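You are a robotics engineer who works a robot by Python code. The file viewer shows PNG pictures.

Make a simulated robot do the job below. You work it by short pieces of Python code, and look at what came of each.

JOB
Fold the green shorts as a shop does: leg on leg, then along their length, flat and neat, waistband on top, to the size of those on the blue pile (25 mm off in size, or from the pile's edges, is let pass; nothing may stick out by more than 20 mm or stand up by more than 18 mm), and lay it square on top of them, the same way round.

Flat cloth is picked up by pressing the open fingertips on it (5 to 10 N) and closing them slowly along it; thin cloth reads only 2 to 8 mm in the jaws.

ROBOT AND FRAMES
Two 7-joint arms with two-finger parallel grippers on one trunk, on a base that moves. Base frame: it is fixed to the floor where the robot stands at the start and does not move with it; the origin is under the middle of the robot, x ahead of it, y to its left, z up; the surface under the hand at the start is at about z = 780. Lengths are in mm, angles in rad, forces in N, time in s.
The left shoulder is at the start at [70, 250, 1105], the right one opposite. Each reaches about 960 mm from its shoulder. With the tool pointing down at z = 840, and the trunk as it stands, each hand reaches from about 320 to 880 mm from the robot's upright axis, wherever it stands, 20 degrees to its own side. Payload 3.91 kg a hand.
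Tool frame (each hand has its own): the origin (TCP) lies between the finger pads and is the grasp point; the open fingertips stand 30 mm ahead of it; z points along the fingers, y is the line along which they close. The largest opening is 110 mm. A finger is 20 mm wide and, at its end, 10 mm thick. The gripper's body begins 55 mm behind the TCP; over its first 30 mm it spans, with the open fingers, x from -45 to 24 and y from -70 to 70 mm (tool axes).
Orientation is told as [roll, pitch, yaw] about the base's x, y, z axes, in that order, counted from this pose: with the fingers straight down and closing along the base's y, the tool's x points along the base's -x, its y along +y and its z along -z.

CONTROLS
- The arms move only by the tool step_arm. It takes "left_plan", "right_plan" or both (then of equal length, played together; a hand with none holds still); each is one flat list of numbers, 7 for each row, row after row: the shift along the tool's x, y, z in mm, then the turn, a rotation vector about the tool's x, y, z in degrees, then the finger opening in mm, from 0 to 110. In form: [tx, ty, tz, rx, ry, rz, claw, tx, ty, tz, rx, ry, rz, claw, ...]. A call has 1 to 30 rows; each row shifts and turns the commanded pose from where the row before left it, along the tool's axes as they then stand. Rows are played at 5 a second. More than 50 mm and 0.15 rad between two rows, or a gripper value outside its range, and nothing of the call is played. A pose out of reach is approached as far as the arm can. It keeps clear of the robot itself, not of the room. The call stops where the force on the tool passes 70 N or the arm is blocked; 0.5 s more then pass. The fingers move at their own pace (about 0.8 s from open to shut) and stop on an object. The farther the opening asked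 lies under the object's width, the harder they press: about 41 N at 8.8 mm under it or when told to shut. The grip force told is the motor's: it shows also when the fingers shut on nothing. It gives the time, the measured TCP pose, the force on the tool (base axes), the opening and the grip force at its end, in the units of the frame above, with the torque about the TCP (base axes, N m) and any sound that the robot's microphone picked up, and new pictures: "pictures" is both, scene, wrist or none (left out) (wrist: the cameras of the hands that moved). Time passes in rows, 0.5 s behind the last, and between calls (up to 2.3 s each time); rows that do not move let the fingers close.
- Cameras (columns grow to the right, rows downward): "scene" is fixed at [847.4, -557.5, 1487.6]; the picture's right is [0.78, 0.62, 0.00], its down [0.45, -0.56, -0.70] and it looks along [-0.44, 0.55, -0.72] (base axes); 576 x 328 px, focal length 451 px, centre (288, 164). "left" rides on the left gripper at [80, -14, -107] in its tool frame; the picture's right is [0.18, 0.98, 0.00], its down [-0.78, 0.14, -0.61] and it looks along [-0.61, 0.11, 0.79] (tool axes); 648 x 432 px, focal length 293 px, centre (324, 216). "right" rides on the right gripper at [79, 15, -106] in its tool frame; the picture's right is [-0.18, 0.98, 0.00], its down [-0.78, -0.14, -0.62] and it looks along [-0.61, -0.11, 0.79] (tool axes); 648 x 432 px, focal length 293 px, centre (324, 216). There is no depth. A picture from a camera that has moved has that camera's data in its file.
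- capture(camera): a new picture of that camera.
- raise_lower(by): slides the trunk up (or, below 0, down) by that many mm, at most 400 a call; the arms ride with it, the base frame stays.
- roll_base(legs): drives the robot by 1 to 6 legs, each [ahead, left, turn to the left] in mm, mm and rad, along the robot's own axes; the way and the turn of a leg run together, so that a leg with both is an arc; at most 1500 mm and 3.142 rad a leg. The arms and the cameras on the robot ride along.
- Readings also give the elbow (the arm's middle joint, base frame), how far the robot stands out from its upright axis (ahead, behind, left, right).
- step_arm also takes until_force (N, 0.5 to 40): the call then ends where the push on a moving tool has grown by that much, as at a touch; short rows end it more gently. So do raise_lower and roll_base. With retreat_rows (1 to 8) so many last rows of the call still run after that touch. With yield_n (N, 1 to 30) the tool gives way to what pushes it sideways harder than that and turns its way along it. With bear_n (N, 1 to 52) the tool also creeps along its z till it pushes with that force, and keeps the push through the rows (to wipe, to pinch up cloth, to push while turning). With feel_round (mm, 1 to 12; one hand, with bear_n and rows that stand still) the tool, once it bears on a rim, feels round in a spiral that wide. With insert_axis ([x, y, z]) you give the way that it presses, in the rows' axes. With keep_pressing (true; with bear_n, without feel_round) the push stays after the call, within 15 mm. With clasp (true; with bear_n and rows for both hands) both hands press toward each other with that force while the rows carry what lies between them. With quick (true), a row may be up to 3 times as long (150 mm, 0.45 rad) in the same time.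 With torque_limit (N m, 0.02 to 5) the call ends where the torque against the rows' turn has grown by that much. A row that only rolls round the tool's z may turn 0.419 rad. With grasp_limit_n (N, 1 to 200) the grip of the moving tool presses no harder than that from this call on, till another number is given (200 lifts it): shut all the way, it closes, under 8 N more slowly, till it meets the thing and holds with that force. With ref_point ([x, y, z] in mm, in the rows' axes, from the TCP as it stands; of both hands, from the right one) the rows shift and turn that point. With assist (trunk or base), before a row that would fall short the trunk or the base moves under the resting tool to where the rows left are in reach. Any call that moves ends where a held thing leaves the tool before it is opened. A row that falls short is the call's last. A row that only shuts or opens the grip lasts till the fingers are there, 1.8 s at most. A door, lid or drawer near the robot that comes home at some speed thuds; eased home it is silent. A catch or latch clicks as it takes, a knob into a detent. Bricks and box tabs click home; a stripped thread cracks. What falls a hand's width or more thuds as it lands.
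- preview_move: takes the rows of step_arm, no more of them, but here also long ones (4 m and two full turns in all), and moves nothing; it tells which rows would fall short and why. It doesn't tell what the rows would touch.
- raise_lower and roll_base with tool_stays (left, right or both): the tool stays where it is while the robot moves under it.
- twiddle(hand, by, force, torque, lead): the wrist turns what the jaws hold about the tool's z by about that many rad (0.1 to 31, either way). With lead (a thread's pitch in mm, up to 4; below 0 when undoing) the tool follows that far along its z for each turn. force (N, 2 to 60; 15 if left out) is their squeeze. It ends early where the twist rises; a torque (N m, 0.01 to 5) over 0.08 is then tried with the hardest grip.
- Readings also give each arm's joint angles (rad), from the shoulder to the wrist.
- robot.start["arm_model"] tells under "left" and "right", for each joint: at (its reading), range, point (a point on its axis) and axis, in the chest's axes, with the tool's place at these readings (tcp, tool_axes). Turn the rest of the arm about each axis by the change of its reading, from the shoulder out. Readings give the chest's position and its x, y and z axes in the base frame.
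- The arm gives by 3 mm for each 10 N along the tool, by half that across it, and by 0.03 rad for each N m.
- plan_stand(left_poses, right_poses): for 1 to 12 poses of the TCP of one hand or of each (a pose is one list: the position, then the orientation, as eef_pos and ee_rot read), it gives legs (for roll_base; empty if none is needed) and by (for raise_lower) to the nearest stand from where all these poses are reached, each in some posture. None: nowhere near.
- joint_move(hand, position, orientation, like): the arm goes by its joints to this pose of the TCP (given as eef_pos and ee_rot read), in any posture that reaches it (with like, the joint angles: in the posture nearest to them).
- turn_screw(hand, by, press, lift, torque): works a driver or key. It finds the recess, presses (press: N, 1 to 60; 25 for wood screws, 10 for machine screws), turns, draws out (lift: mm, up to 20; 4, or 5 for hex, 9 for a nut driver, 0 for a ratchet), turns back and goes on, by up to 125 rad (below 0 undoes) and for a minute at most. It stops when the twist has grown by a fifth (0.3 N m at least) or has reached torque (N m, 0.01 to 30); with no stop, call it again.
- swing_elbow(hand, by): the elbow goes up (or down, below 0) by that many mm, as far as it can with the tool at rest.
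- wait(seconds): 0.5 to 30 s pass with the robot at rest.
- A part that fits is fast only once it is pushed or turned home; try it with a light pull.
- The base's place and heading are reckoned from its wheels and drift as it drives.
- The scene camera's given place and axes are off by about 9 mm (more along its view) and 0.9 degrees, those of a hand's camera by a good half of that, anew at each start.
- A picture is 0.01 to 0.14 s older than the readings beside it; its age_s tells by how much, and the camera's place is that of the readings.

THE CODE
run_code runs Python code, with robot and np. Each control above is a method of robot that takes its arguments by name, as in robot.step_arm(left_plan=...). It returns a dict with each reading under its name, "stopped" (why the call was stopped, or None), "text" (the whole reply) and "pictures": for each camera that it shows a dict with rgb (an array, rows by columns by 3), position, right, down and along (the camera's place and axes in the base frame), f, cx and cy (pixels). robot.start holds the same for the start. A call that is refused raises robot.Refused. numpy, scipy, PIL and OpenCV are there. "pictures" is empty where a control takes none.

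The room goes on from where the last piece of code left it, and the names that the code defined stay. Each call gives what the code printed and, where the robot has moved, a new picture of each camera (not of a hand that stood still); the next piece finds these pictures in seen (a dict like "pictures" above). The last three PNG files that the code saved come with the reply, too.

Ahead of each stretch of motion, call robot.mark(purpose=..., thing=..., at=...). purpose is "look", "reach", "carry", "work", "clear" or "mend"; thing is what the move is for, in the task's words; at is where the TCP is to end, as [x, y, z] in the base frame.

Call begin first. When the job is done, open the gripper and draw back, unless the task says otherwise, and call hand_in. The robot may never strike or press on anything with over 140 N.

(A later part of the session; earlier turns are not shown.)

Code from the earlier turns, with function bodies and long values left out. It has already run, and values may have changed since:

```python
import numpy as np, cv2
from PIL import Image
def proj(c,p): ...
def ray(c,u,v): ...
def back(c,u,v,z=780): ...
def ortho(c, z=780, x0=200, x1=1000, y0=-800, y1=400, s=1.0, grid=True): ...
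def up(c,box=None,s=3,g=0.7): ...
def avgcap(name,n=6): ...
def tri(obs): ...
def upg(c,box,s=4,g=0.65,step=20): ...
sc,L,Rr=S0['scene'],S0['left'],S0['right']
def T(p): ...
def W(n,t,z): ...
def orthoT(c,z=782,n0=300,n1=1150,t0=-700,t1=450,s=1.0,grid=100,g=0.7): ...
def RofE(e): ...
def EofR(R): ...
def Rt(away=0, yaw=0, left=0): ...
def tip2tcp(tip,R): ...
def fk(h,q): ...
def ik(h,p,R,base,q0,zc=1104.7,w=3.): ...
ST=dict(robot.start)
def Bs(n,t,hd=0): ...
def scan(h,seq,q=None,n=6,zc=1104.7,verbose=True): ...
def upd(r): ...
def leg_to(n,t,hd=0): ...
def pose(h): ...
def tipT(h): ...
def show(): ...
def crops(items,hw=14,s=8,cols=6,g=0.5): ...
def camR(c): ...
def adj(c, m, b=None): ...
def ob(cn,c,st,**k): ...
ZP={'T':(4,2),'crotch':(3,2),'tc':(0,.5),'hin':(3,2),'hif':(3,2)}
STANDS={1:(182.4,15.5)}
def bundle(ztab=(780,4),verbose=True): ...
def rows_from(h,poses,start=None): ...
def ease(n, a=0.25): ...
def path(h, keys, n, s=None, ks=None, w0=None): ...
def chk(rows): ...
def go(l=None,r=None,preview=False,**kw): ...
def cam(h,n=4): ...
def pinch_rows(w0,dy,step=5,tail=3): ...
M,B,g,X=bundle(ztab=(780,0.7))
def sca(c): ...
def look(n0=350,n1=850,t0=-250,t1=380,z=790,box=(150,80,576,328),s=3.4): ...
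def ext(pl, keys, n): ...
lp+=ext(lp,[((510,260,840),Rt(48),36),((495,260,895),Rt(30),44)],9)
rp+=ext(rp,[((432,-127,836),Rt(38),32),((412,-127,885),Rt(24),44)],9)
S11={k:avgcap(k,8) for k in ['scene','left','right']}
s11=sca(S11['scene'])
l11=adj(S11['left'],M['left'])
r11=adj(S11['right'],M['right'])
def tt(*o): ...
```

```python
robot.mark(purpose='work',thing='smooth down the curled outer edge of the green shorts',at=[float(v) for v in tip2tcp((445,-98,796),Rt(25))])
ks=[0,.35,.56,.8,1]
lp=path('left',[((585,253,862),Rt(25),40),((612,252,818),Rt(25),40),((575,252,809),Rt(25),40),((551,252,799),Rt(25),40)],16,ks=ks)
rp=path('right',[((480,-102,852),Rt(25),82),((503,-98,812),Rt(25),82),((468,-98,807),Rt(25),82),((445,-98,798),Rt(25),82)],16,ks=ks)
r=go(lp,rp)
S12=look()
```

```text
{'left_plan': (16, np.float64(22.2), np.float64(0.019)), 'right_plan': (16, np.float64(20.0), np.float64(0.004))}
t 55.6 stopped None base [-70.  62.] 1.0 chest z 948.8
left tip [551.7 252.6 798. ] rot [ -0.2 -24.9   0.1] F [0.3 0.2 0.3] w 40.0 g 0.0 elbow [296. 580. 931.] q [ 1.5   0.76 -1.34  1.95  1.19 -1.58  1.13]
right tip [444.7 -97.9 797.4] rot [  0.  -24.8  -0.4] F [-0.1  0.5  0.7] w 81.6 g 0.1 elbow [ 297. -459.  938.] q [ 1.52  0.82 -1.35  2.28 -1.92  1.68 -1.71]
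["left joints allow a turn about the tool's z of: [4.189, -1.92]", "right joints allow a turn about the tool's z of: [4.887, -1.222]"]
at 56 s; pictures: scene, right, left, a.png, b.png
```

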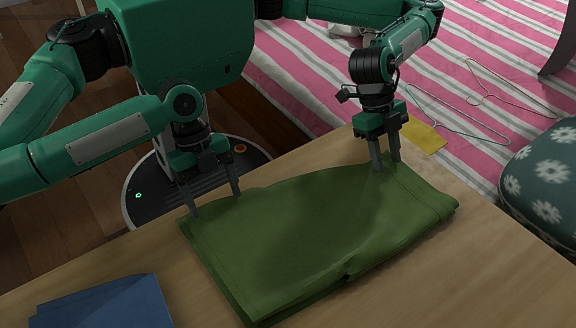

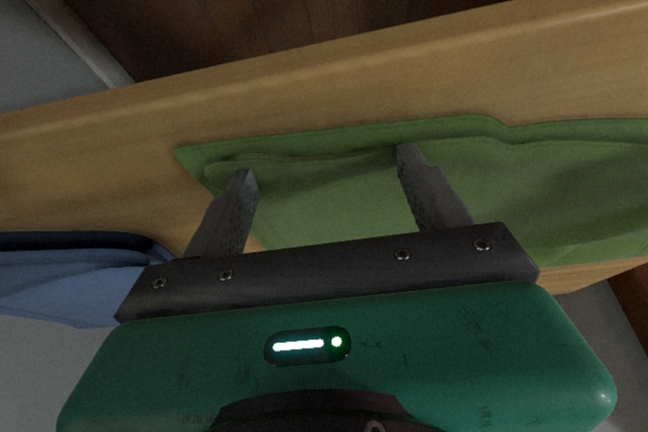

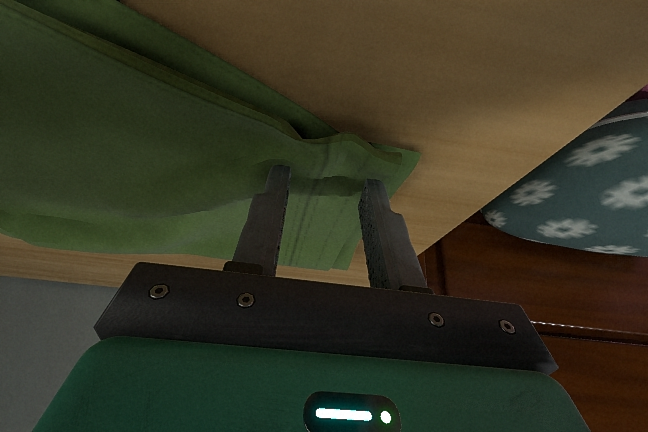

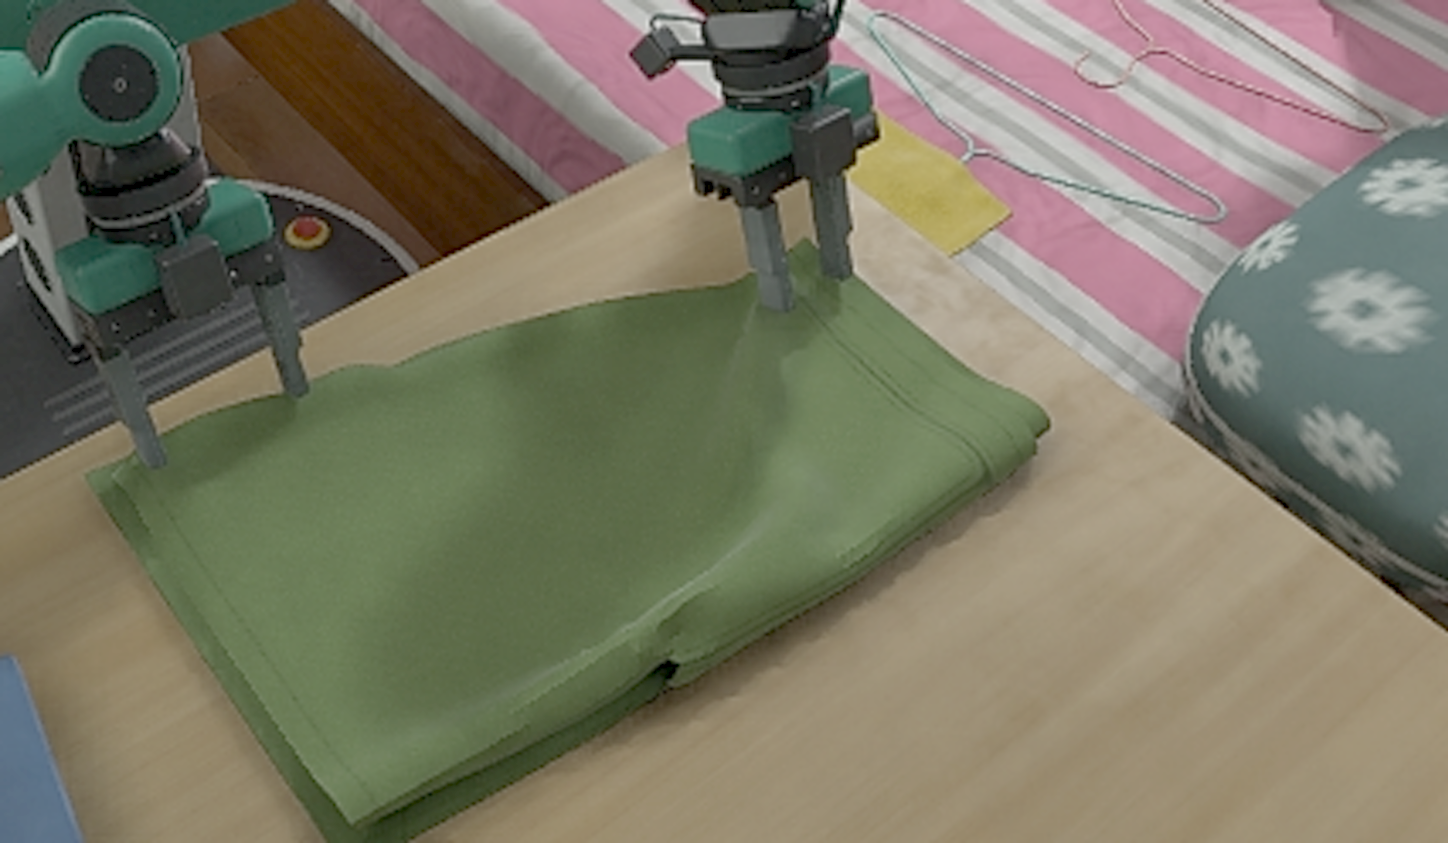

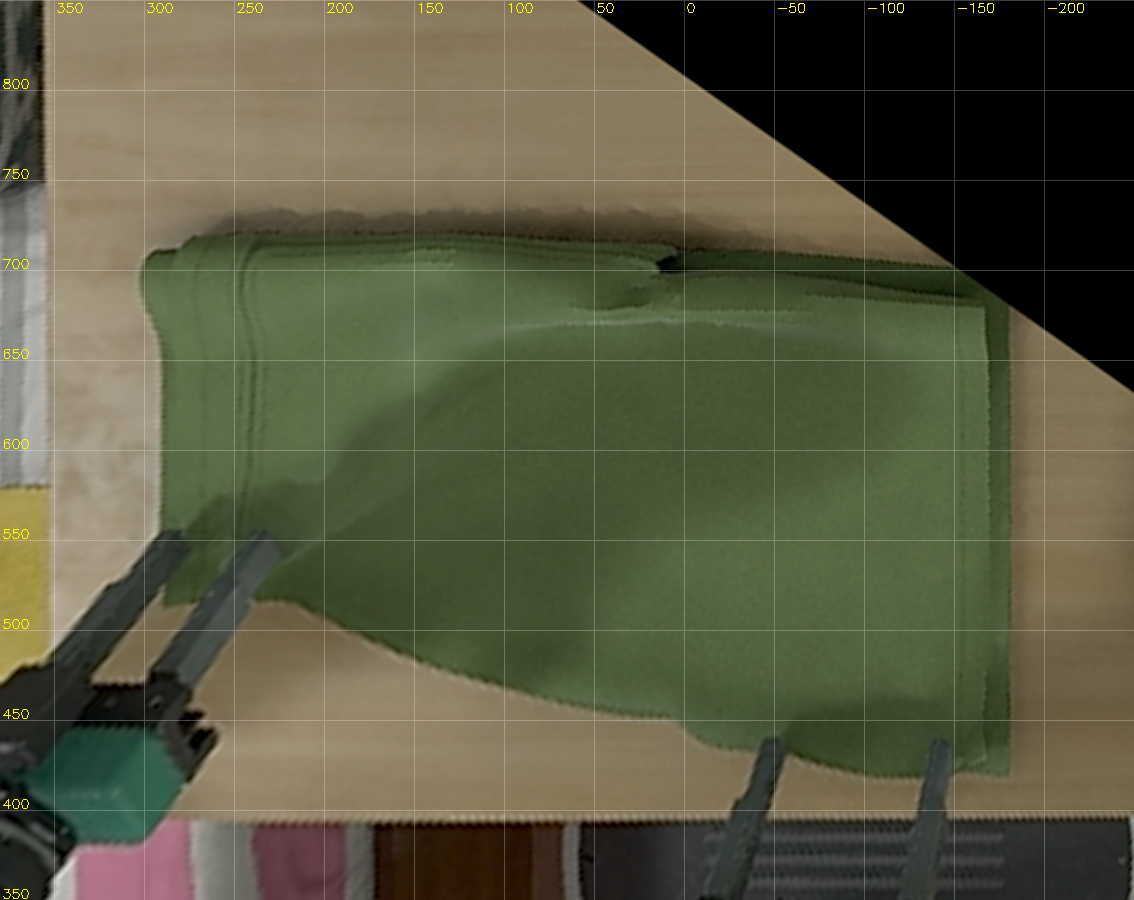

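```python
r=upd(robot.step_arm(left_plan=[0,0,0,0,0,0,40]*6,right_plan=[0,0,0,0,0,0,82]*6,bear_n=5)); show()
robot.mark(purpose='clear',thing='green shorts',at=[float(v) for v in pose('right')[0]+[0,0,156]])
r=upd(robot.raise_lower(by=156)); show()
S13=look()
Image.fromarray(np.vstack([up(S13['left'],(0,0,648,260),2,0.45),up(S13['right'],(0,0,648,260),2,0.45)])).save('c.png')
```

```text
t 57.4 stopped None base [-70.  62.] 1.0 chest z 948.8
left tip [554.9 252.6 789.9] rot [ -0.2 -24.9   0.1] F [-0.6  0.6  2.2] w 40.0 g 0.1 elbow [296. 579. 927.] q [ 1.48  0.76 -1.35  1.94  1.17 -1.56  1.13]
right tip [446.8 -98.1 793. ] rot [ -0.1 -24.8  -0.4] F [-0.3  0.8  1.6] w 81.6 g 0.0 elbow [ 296. -459.  936.] q [ 1.51  0.82 -1.36  2.28 -1.93  1.68 -1.72]
t 59.8 stopped None base [-70.  62.] 1.0 chest z 1102.7
left tip [556.5 252.7 944.5] rot [ -0.2 -24.8   0.1] F [-0.1 -0.  -0.2] w 40.0 g 0.1 elbow [ 296.  579. 1082.] q [ 1.48  0.76 -1.35  1.94  1.18 -1.56  1.13]
right tip [447.6 -97.1 948.1] rot [  0.  -24.8  -0.4] F [-0.4  0.6  0.5] w 81.6 g 0.2 elbow [ 297. -458. 1091.] q [ 1.52  0.82 -1.36  2.27 -1.92  1.68 -1.71]
at 60 s; pictures: scene, right, left, a.png, b.png, c.png
```

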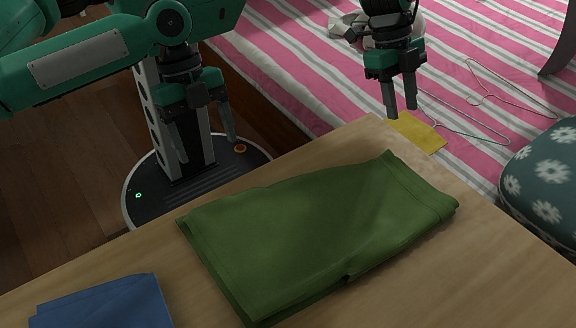

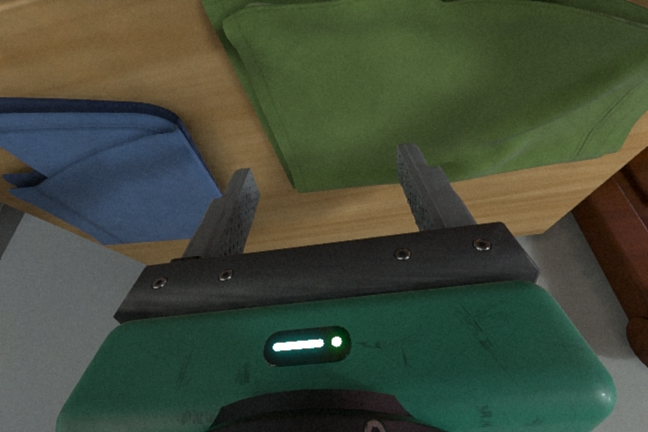

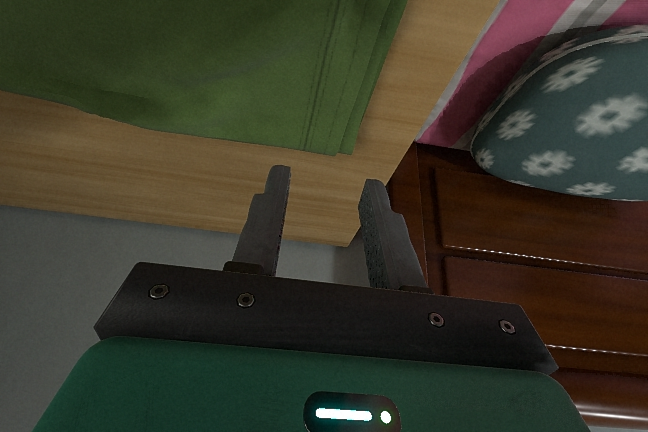

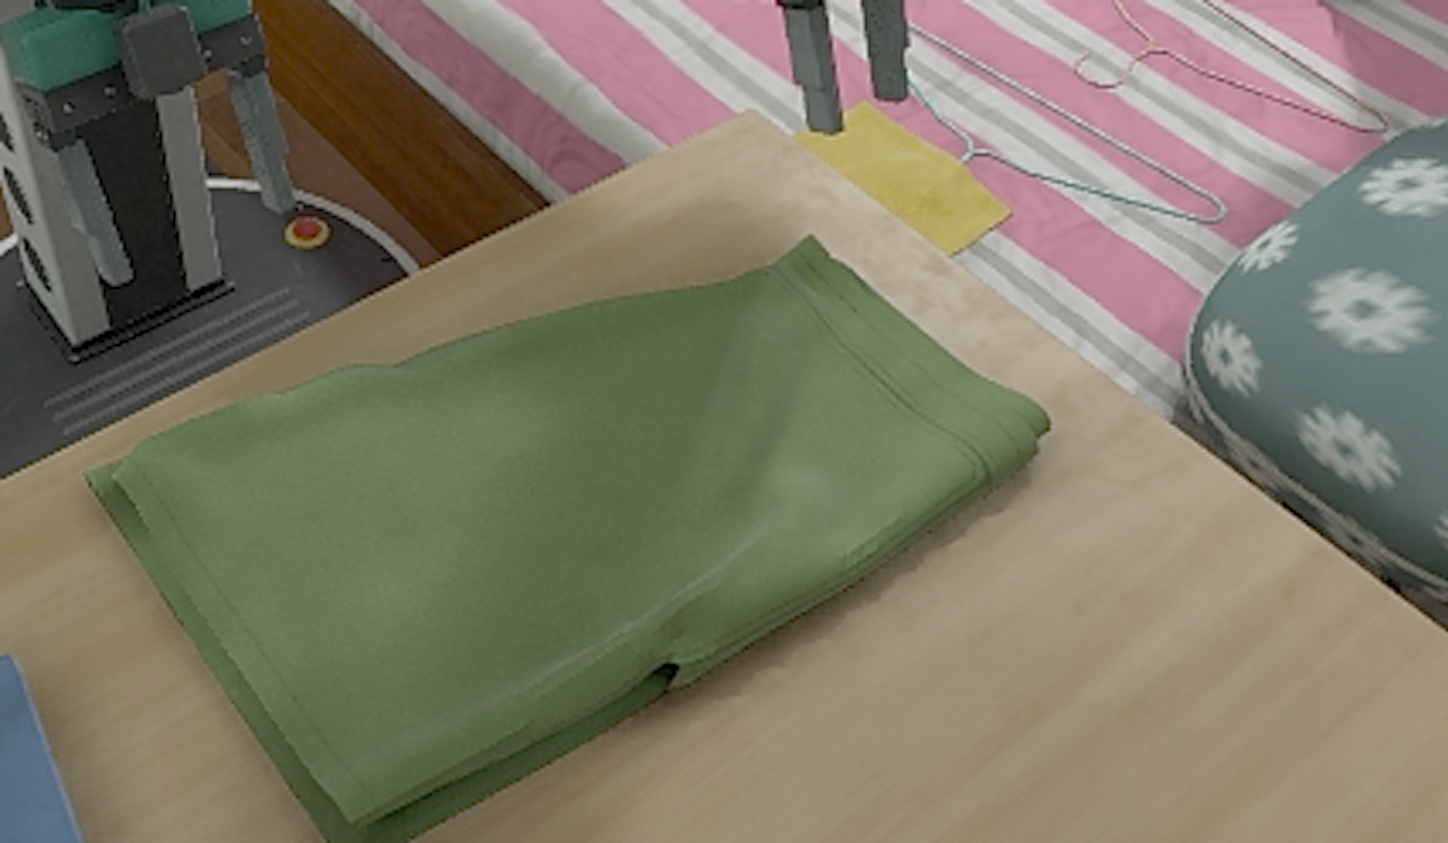

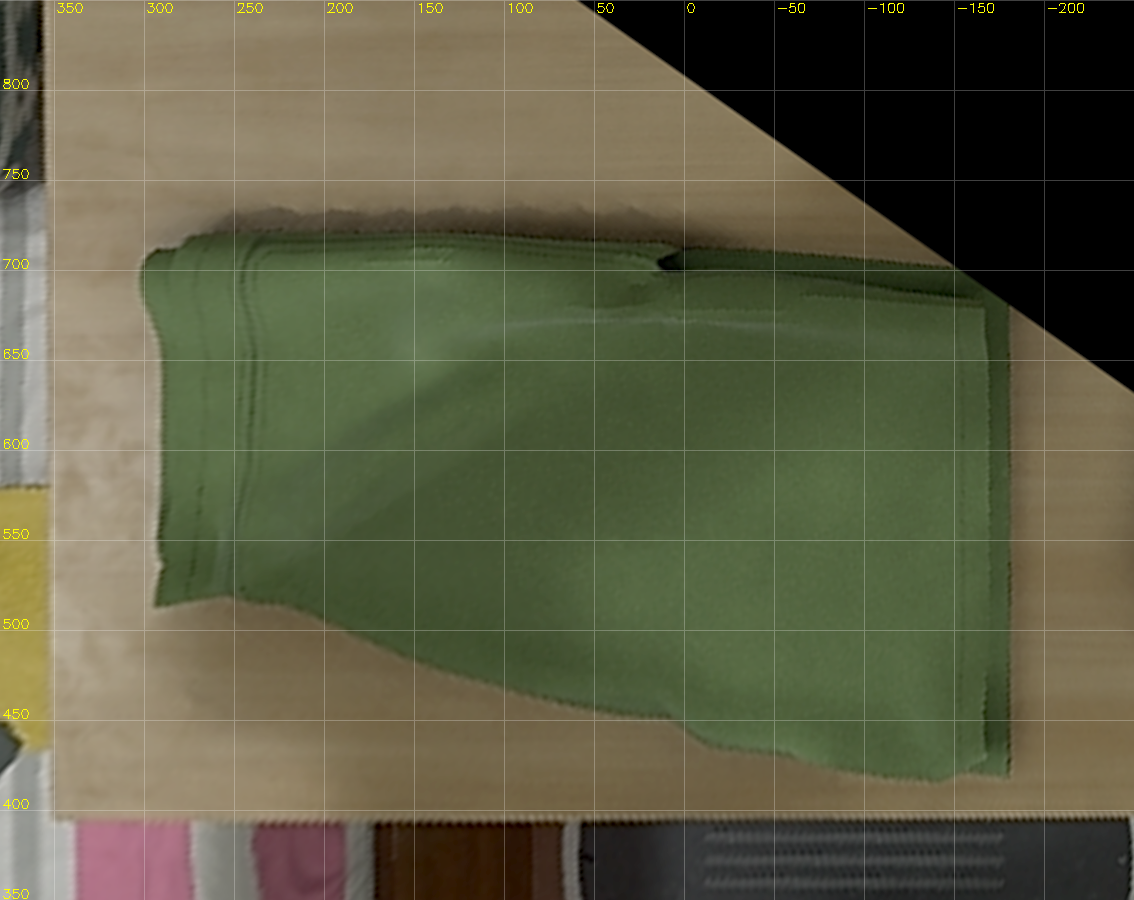

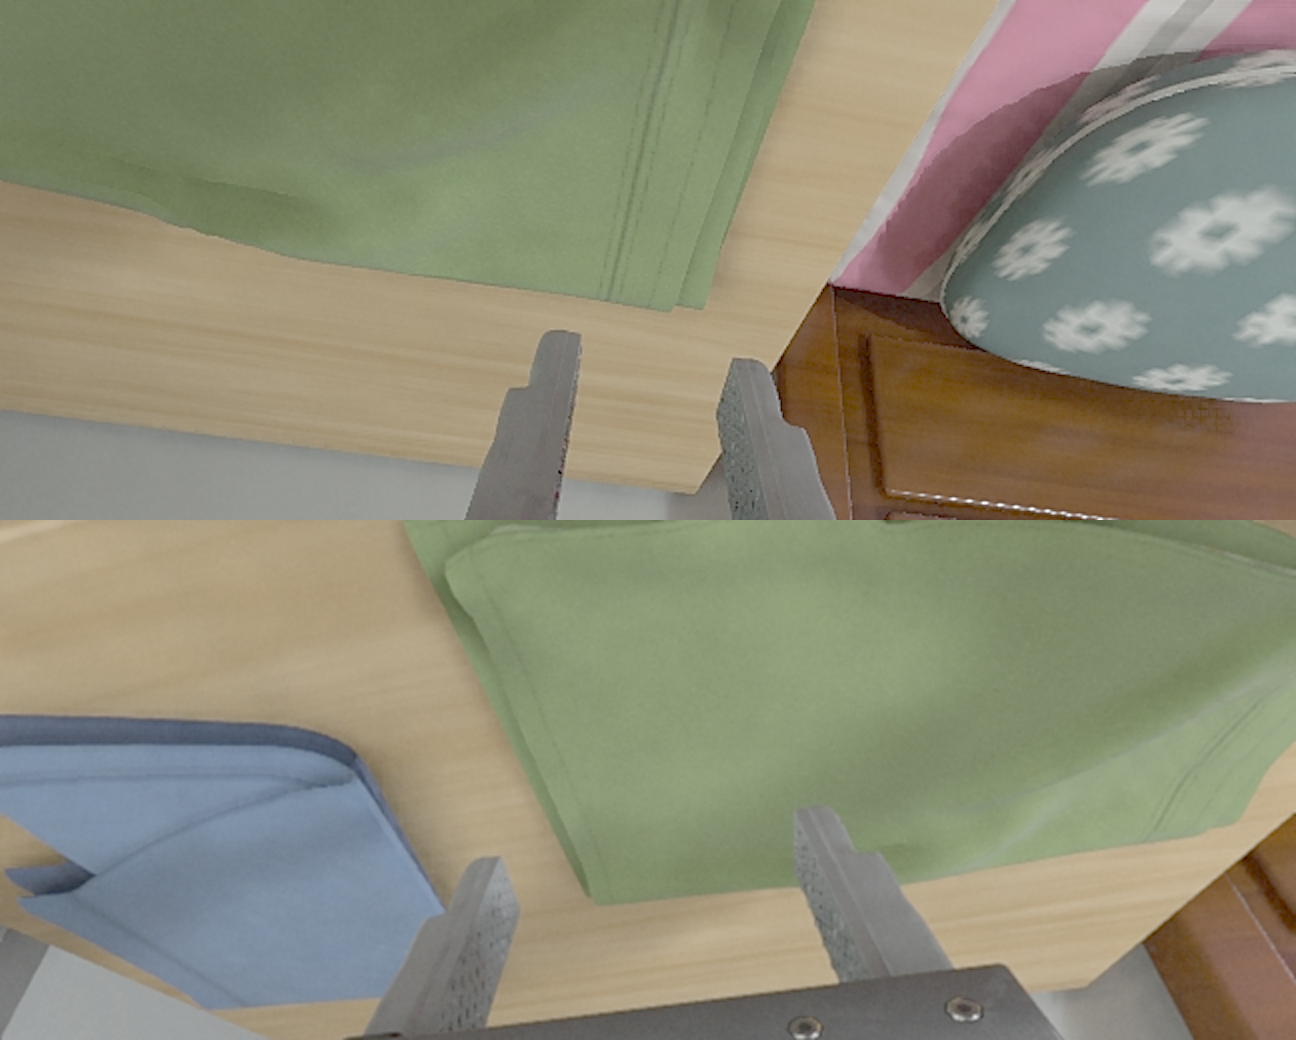

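```python
S13={k:avgcap(k,8) for k in ['scene','left','right']}
R11,R13,L11,L13=S11['right'],S13['right'],S11['left'],S13['left']
it=[(R11,15.5,194.5),(R11,13,181),(R11,13.5,163),(R11,211,189),(R11,33,241),(R11,118,282),(R11,73,230.5),(R11,252,84.5),
(R13,177,124),(R13,9.5,189),(R13,105,243.5),(R13,47,178),(sc,36.5,305.5),(sc,28.5,318),(sc,153,272.5),(sc,174.5,219.3),(L13,348,246),(L11,341,251),(R13,543,233),(L11,378,91)]
Image.fromarray(crops(it,hw=14,s=8,cols=6)).save('a.png')
```

```text
at 60 s; pictures: a.png
```

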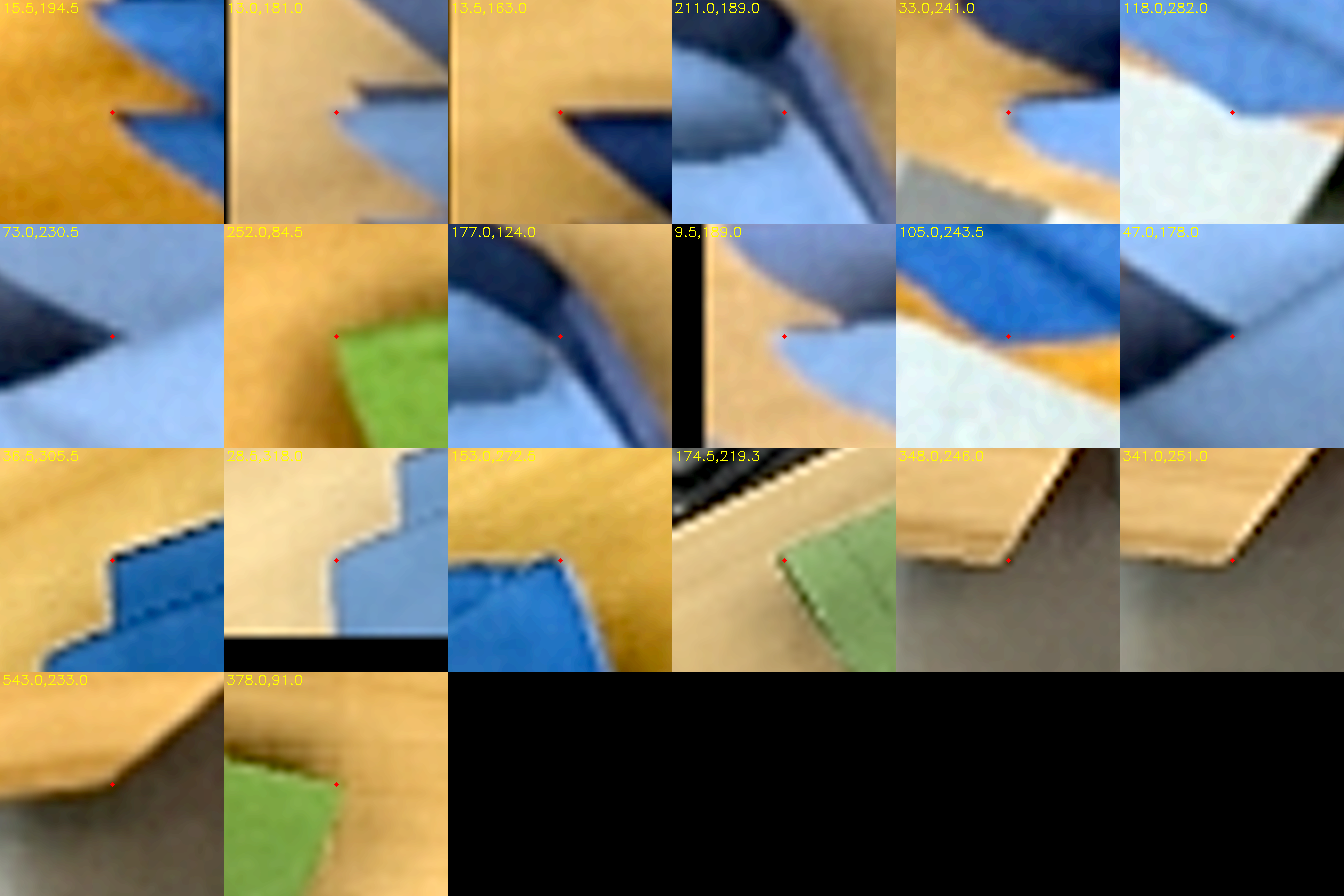

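```python
STANDS[2]=tuple(ST['robot x, y, heading'][:2])
ob('right',R11,2,bh2=(15.5,194.7,1),bh1=(12.5,181,1),bfn=(211.5,188.5,1.5),bwn=(33,240.5,1.2),bwf=(118,282,1),bx=(74,230.5,1),hon=(252,84.5))
ob('right',R13,2,bfn=(176,125.5,1.5),bwn=(8.5,188.5,1.2),bwf=(104,244.3,1),bx=(47.5,177.3,1),tfl=(543.5,233,1.5))
ob('scene',sc,0,bh1=(36,305.3),bh2=(28,318),hon=(174,219))
ob('left',L13,2,tfl=(348.5,246.5,1)); ob('left',L11,2,tfl=(341.5,251.5,1),wnt=(378.3,91,1.5))
ZP['tfl']=(0,.5); ZP['hon']=(4,3)
M,B,g,X=bundle(ztab=(780,0.7))
Xb={k:T(v) for k,v in X.items()}
e=Xb['bff']-Xb['bfn']; e[2]=0; e/=np.linalg.norm(e); print('fold dir',np.degrees(np.arctan2(e[1],e[0])))
e2=Xb['bwf']-Xb['bff']; print('far edge dir',np.degrees(np.arctan2(e2[0],-e2[1])))
```

```text
cost 22.999792129152958 70 g [  9.2  54.7  29.8 779.6]
scene [ 1.1  4.6 -2.1] [-0.33  0.09 -0.8 ]
left [-0.3 -6.2 -2.3] [-0.51 -0.35 -0.18]
right [ -1.4   7.1 -10.1] [ 0.58  0.69 -0.5 ]
stand 1 [ 0.9 -1.2] -0.44
stand 2 [-3.4  2.7] -0.35
T [727. 256. 783.]; bff [ 794. -304.  795.]; bfn [ 516. -262.  802.]; bh1 [ 461. -441.  798.]; bh2 [ 478. -456.  800.]; bwf [ 756. -568.  801.]; bwn [ 567. -537.  802.]; bx [ 557. -467.  803.]; crotch [730.   9. 781.]; cur [ 727. -758.  708.]; hif [ 767. -179.  782.]; hin [ 698. -179.  782.]; hon [ 417. -181.  783.]; tc [382. 363. 780.]; tfl [1051.  370.  780.]; wfl [921. 262. 788.]; wft [919. 300. 790.]; wnl [529. 256. 784.]; wnt [529. 297. 783.]; 
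fold dir -8.469903785713607
far edge dir -8.195881096785788
at 60 s; pictures: none, as the robot has not moved
```

```python
s13=sca(S13['scene'])
def told(c,h): return adj(c,M[h])
l13=told(S13['left'],'left')
print([T(back(l13,u,v,z)).round(0) for u,v,z in [(353,154,792),(335,155,797),(406,0,786),(390,0,791)]])
for bn in (20,50):
    b=Bs(bn,62,1); print(bn)
    scan('right',[((448+70+bn,-97,948),Rt(25),b),((620,278,835),Rt(0,0,-8),b),((620,265,790),Rt(0,0,-18),b),((620,140,915),Rt(0,0,-5),b),((620,30,1000),Rt(0,0,10),b),((620,-90,915),Rt(0,0,35),b),((620,-205,825),Rt(0,0,50),b)],q=np.array(ST['right_joint angles']))
    scan('left',[((556+70+bn,253,944),Rt(25),b),((520,500,960),Rt(10,0,-15),b)],q=np.array(ST['left_joint angles']))
```

```text
[array([708., 300., 792.]), array([710., 278., 797.]), array([534., 296., 786.]), array([534., 284., 791.])]
20
right (538, -97, 948) [ 1.5   0.81 -1.37  2.27 -1.94  1.66 -1.72] 0.0 [ 391. -459. 1092.] [ 445.  -97. 1147.]
right (620, 278, 835) [ 1.43 -0.35 -1.49  0.81 -1.81  1.7  -1.97] 0.0 [ 459.  -25. 1056.] [ 620.  309. 1053.]
right (620, 265, 790) [ 1.37 -0.4  -1.57  0.73 -1.88  1.75 -2.  ] 10.9 [ 447.   -7. 1035.] [ 614.  322. 1001.]
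right (620, 140, 915) [ 1.47  0.06 -1.36  1.34 -1.74  1.83 -1.87] 0.0 [ 495. -184. 1071.] [ 620.  159. 1134.]
right (620, 30, 1000) [ 1.47  0.4  -1.14  1.6  -1.59  1.8  -1.93] 0.0 [ 474. -319. 1077.] [ 620.   -8. 1217.]
right (620, -90, 915) [ 1.09  0.8  -0.93  1.75 -1.45  1.44 -2.29] 0.0 [ 364. -459.  983.] [ 620. -216. 1095.]
right (620, -205, 825) [ 0.77  0.98 -0.79  1.57 -1.17  1.3  -2.8 ] 0.0 [ 276. -509.  947.] [ 620. -373.  966.]
left (646, 253, 944) [ 1.48  0.76 -1.35  1.93  1.17 -1.55  1.12] 0.0 [ 386.  578. 1082.] [ 553.  253. 1143.]
left (520, 500, 960) [ 1.4   1.44 -1.22  1.94  1.77 -1.48  0.51] 0.0 [ 151.  708. 1100.] [ 482.  556. 1169.]
50
right (568, -97, 948) [ 1.5   0.81 -1.37  2.27 -1.94  1.66 -1.72] 0.0 [ 421. -459. 1092.] [ 475.  -97. 1147.]
right (620, 278, 835) [ 1.42 -0.31 -1.49  0.96 -1.8   1.72 -1.87] 0.0 [ 494.  -40. 1050.] [ 620.  309. 1053.]
right (620, 265, 790) [ 1.37 -0.4  -1.59  0.8  -1.85  1.78 -1.92] 0.2 [ 476.   -7. 1034.] [620. 333. 999.]
right (620, 140, 915) [ 1.46  0.08 -1.36  1.45 -1.72  1.84 -1.78] 0.0 [ 525. -193. 1068.] [ 620.  159. 1134.]
right (620, 30, 1000) [ 1.46  0.42 -1.14  1.71 -1.57  1.8  -1.85] 0.0 [ 500. -328. 1074.] [ 620.   -8. 1217.]
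right (620, -90, 915) [ 1.07  0.85 -0.93  1.85 -1.44  1.41 -2.24] 0.0 [ 379. -474.  984.] [ 620. -216. 1095.]
right (620, -205, 825) [ 0.72  1.05 -0.79  1.68 -1.14  1.24 -2.79] 0.0 [ 282. -526.  958.] [ 620. -373.  966.]
left (676, 253, 944) [ 1.48  0.76 -1.35  1.93  1.17 -1.55  1.12] 0.0 [ 416.  578. 1082.] [ 583.  253. 1143.]
left (520, 500, 960) [ 1.4   1.52 -1.22  2.02  1.79 -1.46  0.52] 0.0 [ 152.  711. 1105.] [ 482.  556. 1169.]
at 60 s; pictures: none, as the robot has not moved
```

```python
for bn,hd in ((60,10),(80,10),(60,16)):
    b=Bs(bn,62,hd); print(bn,hd)
    scan('right',[((570,0,948),Rt(25),b),((620,278,835),Rt(0,0,-8),b),((620,265,790),Rt(0,0,-18),b),((620,30,1000),Rt(0,0,10),b),((620,-205,825),Rt(0,0,50),b),((590,20,800),Rt(0,0,-25),b),((650,-560,1060),Rt(0,-8,0),b),((660,-290,820),Rt(0,-8,-45),b)],q=np.array(ST['right_joint angles']))
```

```text
60 10
right (570, 0, 948) [ 1.52  0.72 -1.38  2.3  -1.93  1.78 -1.46] 0.0 [ 527. -363. 1093.] [ 477.    0. 1147.]
right (620, 278, 835) [ 1.4  -0.08 -1.47  1.2  -1.79  1.75 -1.7 ] 0.0 [ 552.  -55. 1041.] [ 620.  309. 1053.]
right (620, 265, 790) [ 1.37 -0.15 -1.57  1.07 -1.81  1.81 -1.74] 0.0 [ 540.  -28. 1028.] [620. 333. 999.]
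right (620, 30, 1000) [ 1.46  0.65 -1.13  1.88 -1.51  1.78 -1.75] 0.0 [ 537. -342. 1079.] [ 620.   -8. 1217.]
right (620, -205, 825) [ 0.72  1.41 -0.99  1.81 -0.88  1.   -2.95] 0.0 [ 304. -548. 1052.] [ 620. -373.  966.]
right (590, 20, 800) [ 1.29  0.43 -1.51  1.78 -1.85  2.01 -1.62] 0.0 [ 553. -256. 1004.] [590. 113. 999.]
right (650, -560, 1060) [ 1.77  1.43 -1.32  1.3  -1.67  2.01 -2.98] 0.1 [ 313. -548. 1125.] [ 650. -560. 1280.]
right (660, -290, 820) [ 1.44  0.95 -1.75  1.82 -2.1   2.01 -1.97] 0.0 [ 472. -439. 1072.] [ 660. -134.  976.]
80 10
right (570, 0, 948) [ 1.52  0.71 -1.38  2.35 -1.92  1.8  -1.4 ] 0.0 [ 549. -360. 1094.] [ 477.    0. 1147.]
right (620, 278, 835) [ 1.39 -0.07 -1.47  1.27 -1.78  1.76 -1.65] 0.0 [ 573.  -59. 1039.] [ 620.  309. 1053.]
right (620, 265, 790) [ 1.36 -0.14 -1.57  1.14 -1.8   1.82 -1.68] 0.0 [ 561.  -32. 1025.] [620. 333. 999.]
right (620, 30, 1000) [ 1.46  0.66 -1.13  1.94 -1.49  1.78 -1.7 ] 0.0 [ 555. -345. 1078.] [ 620.   -8. 1217.]
right (620, -205, 825) [ 0.73  1.46 -1.04  1.87 -0.85  0.96 -2.97] 0.0 [ 312. -554. 1066.] [ 620. -373.  966.]
right (590, 20, 800) [ 1.29  0.43 -1.52  1.84 -1.83  2.01 -1.56] 0.0 [ 573. -257. 1004.] [590. 113. 999.]
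right (650, -560, 1060) [ 1.87  1.48 -1.43  1.37 -1.64  2.01 -2.96] 0.2 [ 314. -555. 1124.] [ 650. -560. 1280.]
right (660, -290, 820) [ 1.47  0.97 -1.8   1.89 -2.07  2.01 -1.91] 0.0 [ 487. -446. 1078.] [ 660. -134.  976.]
60 16
right (570, 0, 948) [ 1.51  0.85 -1.36  2.38 -1.91  1.8  -1.41] 0.0 [ 545. -360. 1094.] [ 477.    0. 1147.]
right (620, 278, 835) [ 1.39  0.07 -1.46  1.32 -1.77  1.76 -1.63] 0.0 [ 580.  -59. 1038.] [ 620.  309. 1053.]
right (620, 265, 790) [ 1.36  0.   -1.55  1.21 -1.79  1.83 -1.66] 0.0 [ 570.  -33. 1025.] [620. 333. 999.]
right (620, 30, 1000) [ 1.46  0.81 -1.12  1.96 -1.47  1.76 -1.7 ] 0.0 [ 552. -347. 1083.] [ 620.   -8. 1217.]
right (620, -205, 825) [ 2.23  1.63 -2.57  1.88 -0.8   0.94 -3.  ] 5.8 [ 309. -544. 1085.] [ 616. -372.  971.]
right (590, 20, 800) [ 2.01  0.26 -2.44  1.87 -1.27  1.21 -1.58] 0.0 [ 568. -150. 1260.] [590. 113. 999.]
right (650, -560, 1060) [ 1.1   1.61 -0.66  1.35 -1.66  2.01 -2.99] 2.7 [ 313. -543. 1121.] [ 648. -560. 1278.]
right (660, -290, 820) [ 1.43  1.11 -1.75  1.9  -2.09  2.01 -1.94] 0.1 [ 480. -443. 1075.] [ 660. -134.  976.]
at 60 s; pictures: none, as the robot has not moved
```

```python
robot.mark(purpose='reach',thing='waistband of the green shorts',at=[float(v) for v in tip2tcp((618,279,790),Rt(0,0,-8))])
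r=upd(robot.roll_base(legs=[leg_to(55,62,8)])); show()
S14={k:avgcap(k,4) for k in ['scene','left','right']}
lp=path('left',[((560,520,965),Rt(10,0,-20),60)],12)
rp=path('right',[((600,150,905),Rt(8,0,-5),60),((618,279,835),Rt(0,0,-8),56)],12)
print([round(float(np.linalg.norm(a[0]-b[0]))) for a,b in zip(lp,rp)])
go(lp,rp,preview=True)
```

```text
t 61.7 stopped None base [51. 63.] 7.7 chest z 1102.7
left tip [652.2 324.7 944.9] rot [ -0.2 -24.9   6.8] F [0.1 0.1 0.1] w 40.0 g 0.2 elbow [ 357.  619. 1082.] q [ 1.48  0.76 -1.35  1.94  1.18 -1.56  1.13]
right tip [585.4 -35.3 948.7] rot [  0.  -24.8   6.3] F [-0.5  0.5  0.3] w 81.6 g 0.0 elbow [ 479. -411. 1091.] q [ 1.52  0.82 -1.36  2.28 -1.92  1.68 -1.71]
[361, 350, 335, 321, 308, 298, 289, 283, 280, 281, 284, 285]
{'left_plan': (12, np.float64(22.7), np.float64(0.046)), 'right_plan': (12, np.float64(35.2), np.float64(0.059))}
every row is in reach
at 62 s; pictures: scene, right, left
```

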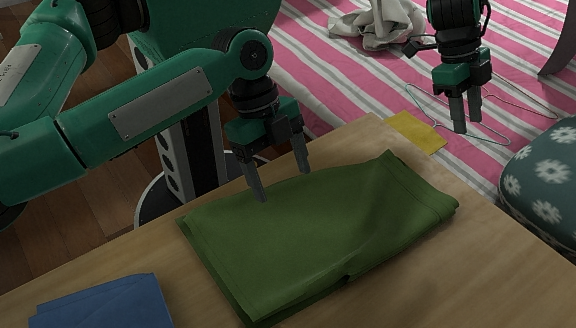

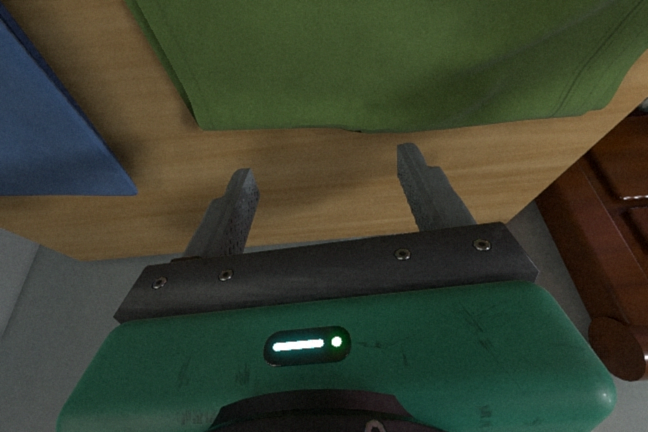

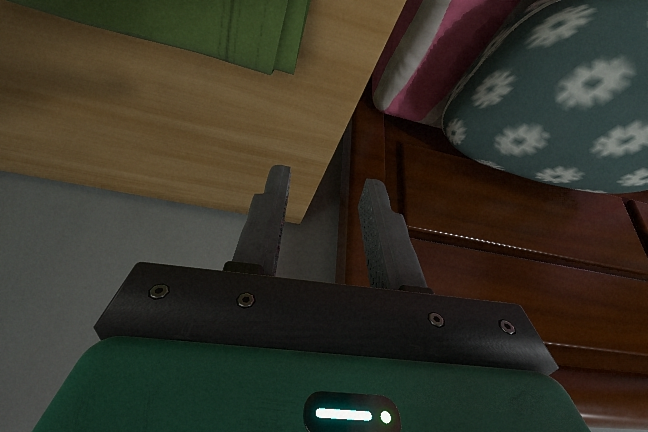

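```python
rp=path('right',[((596,150,905),Rt(8,0,-5),60),((612,280,832),Rt(0,0,-8),56)],12)
r=go(lp,rp)
S15={k:avgcap(k,6) for k in ['scene','left','right']}
Image.fromarray(orthoT(told(S15['right'],'right'),790,500,780,150,400,3.5,20,0.5)).save('a.png')
Image.fromarray(up(S15['left'],(0,0,400,300),3,0.45)).save('b.png')
```

```text
{'left_plan': (12, np.float64(22.7), np.float64(0.046)), 'right_plan': (12, np.float64(35.3), np.float64(0.059))}
t 65.5 stopped None base [51. 63.] 7.7 chest z 1104.9
left tip [560.6 518.8 964.1] rot [-20.4  -9.3   3.4] F [-0.4 -0.1 -0.4] w 60.8 g 0.0 elbow [ 178.  711. 1085.] q [ 1.37  1.25 -1.15  1.8   1.8  -1.5   0.45]
right tip [613.1 280.  832. ] rot [-8.2  0.  -0. ] F [-0.2  0.3  0.5] w 56.8 g 0.1 elbow [ 536.  -55. 1061.] q [ 1.46 -0.12 -1.56  1.17 -1.71  1.69 -1.72]
["left joints allow a turn about the tool's z of: [3.316, -2.443]", "right joints allow a turn about the tool's z of: [4.887, -1.222]"]
at 65 s; pictures: scene, right, left, a.png, b.png
```

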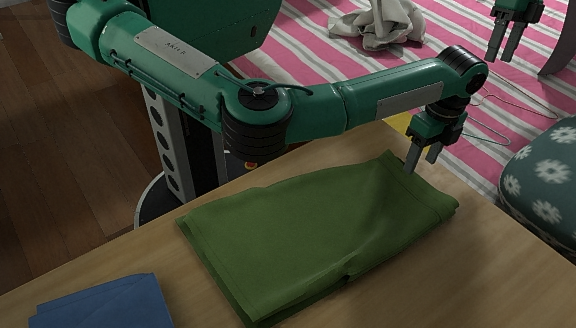

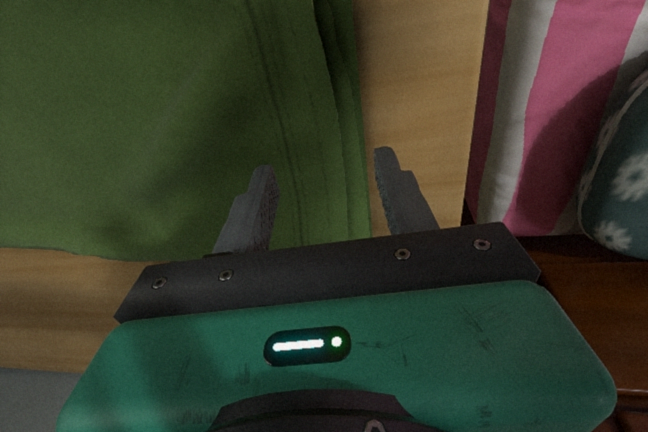

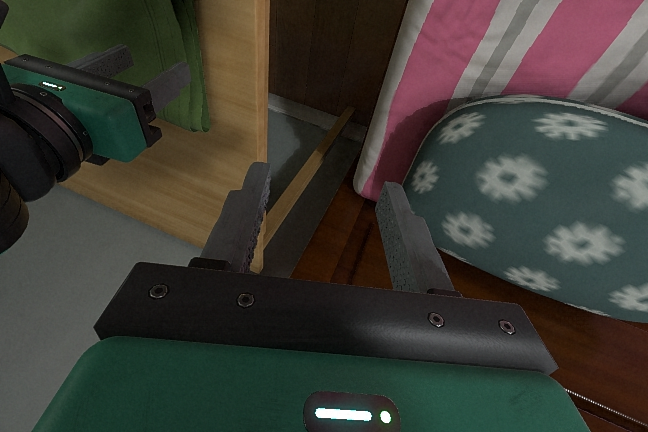

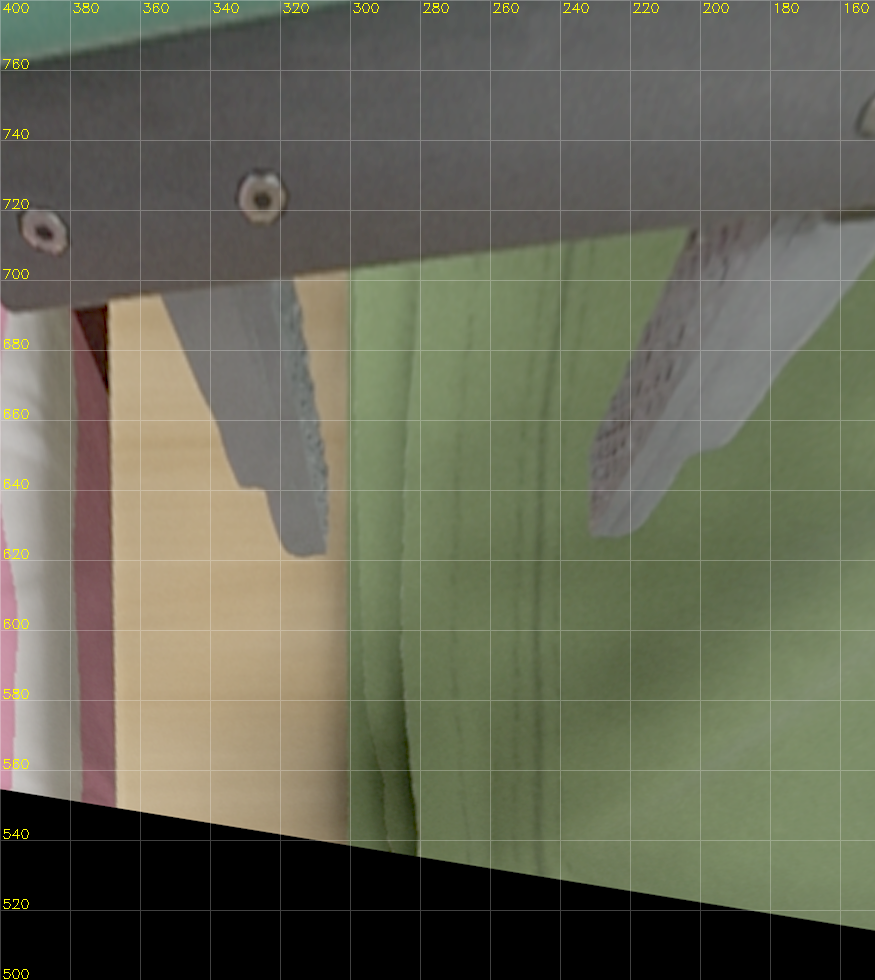

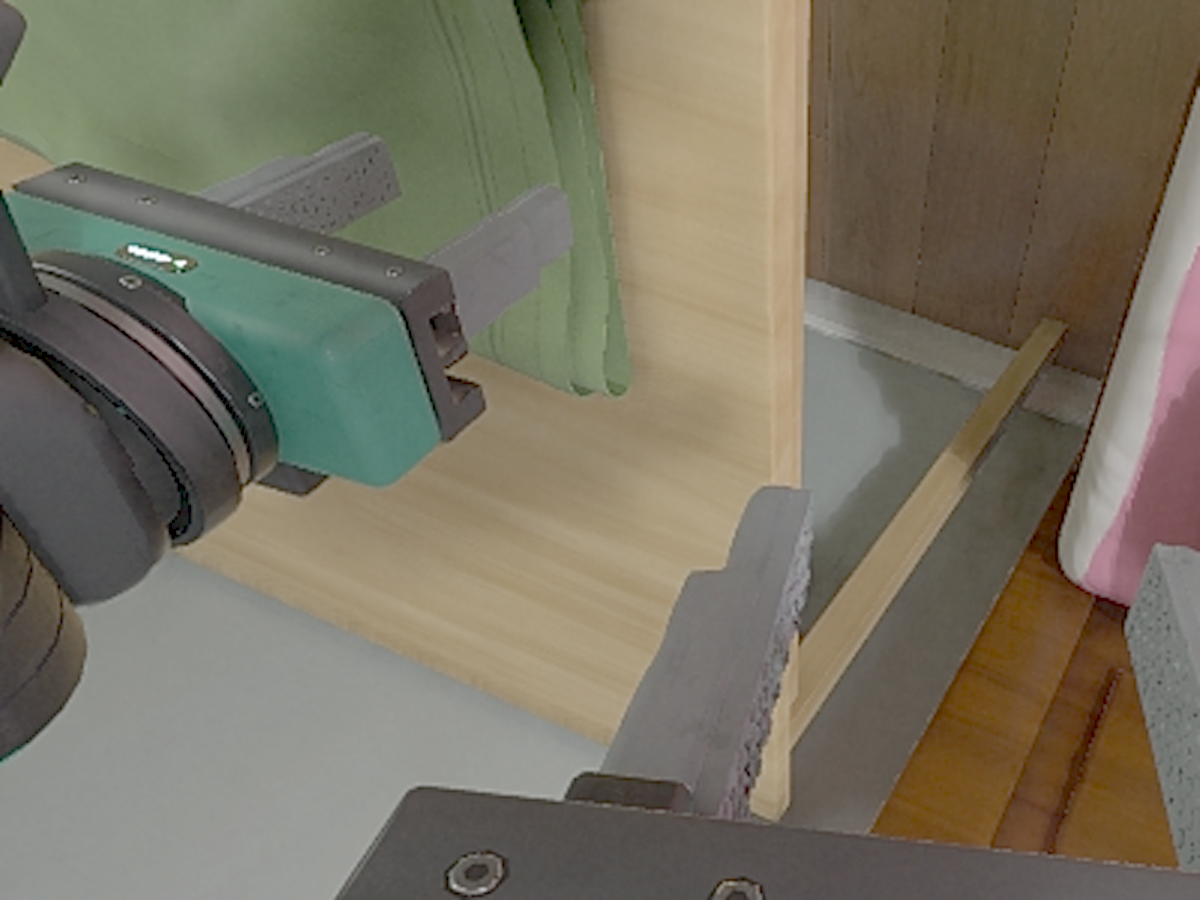

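```python
rp=path('right',[((611,279,792),Rt(0,0,-8),56)],4,w0=56)
r=go(r=rp)
tq0=np.array(ST['right_wrist_torque']); f0=np.array(ST['right_force'])
r=upd(robot.step_arm(right_plan=[0,0,0,0,0,0,56]*8,bear_n=8,keep_pressing=True)); show()
print('dF',T(np.array(ST['right_force'])-f0),'dTq',T(np.array(ST['right_wrist_torque'])-tq0), tq0)
c2=avgcap('right',4); c1=avgcap('left',4)
Image.fromarray(np.hstack([up(c2,(200,60,460,290),3,0.5),up(c1,(80,0,260,138),5,0.5)])).save('a.png')
```

```text
{'right_plan': (4, np.float64(12.1), np.float64(0.001))}
t 66.7 stopped None base [51. 63.] 7.7 chest z 1104.9
left tip [560.5 519.5 964.3] rot [-20.4  -9.3   3.4] F [-0.3 -0.1 -0.3] w 60.8 g 0.1 elbow [ 178.  711. 1085.] q [ 1.37  1.26 -1.15  1.8   1.81 -1.5   0.45]
right tip [610.7 279.4 791.6] rot [-8.2  0.  -0. ] F [-0.2  0.4  0.7] w 56.8 g 0.0 elbow [ 532.  -54. 1041.] q [ 1.41 -0.13 -1.6   1.16 -1.74  1.64 -1.72]
["right joints allow a turn about the tool's z of: [4.887, -1.222]"]
t 68.5 stopped None base [51. 63.] 7.7 chest z 1105.0
left tip [560.2 519.3 964.7] rot [-20.4  -9.4   3.4] F [-0.2  0.  -0.5] w 60.8 g 0.0 elbow [ 180.  710. 1085.] q [ 1.37  1.25 -1.15  1.8   1.81 -1.5   0.44]
right tip [611.4 278.5 786.5] rot [-7.5 -0.2  0. ] F [ 0.3 -0.1  7.2] w 56.4 g 0.0 elbow [ 533.  -57. 1038.] q [ 1.4  -0.12 -1.6   1.16 -1.75  1.62 -1.72]
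dF [ 0.54661692 -0.47032961  6.5       ] dTq [ 0.23766258  0.0040618  -0.01      ] [-0.04 -0.02  0.  ]
at 69 s; pictures: scene, right, a.png
```

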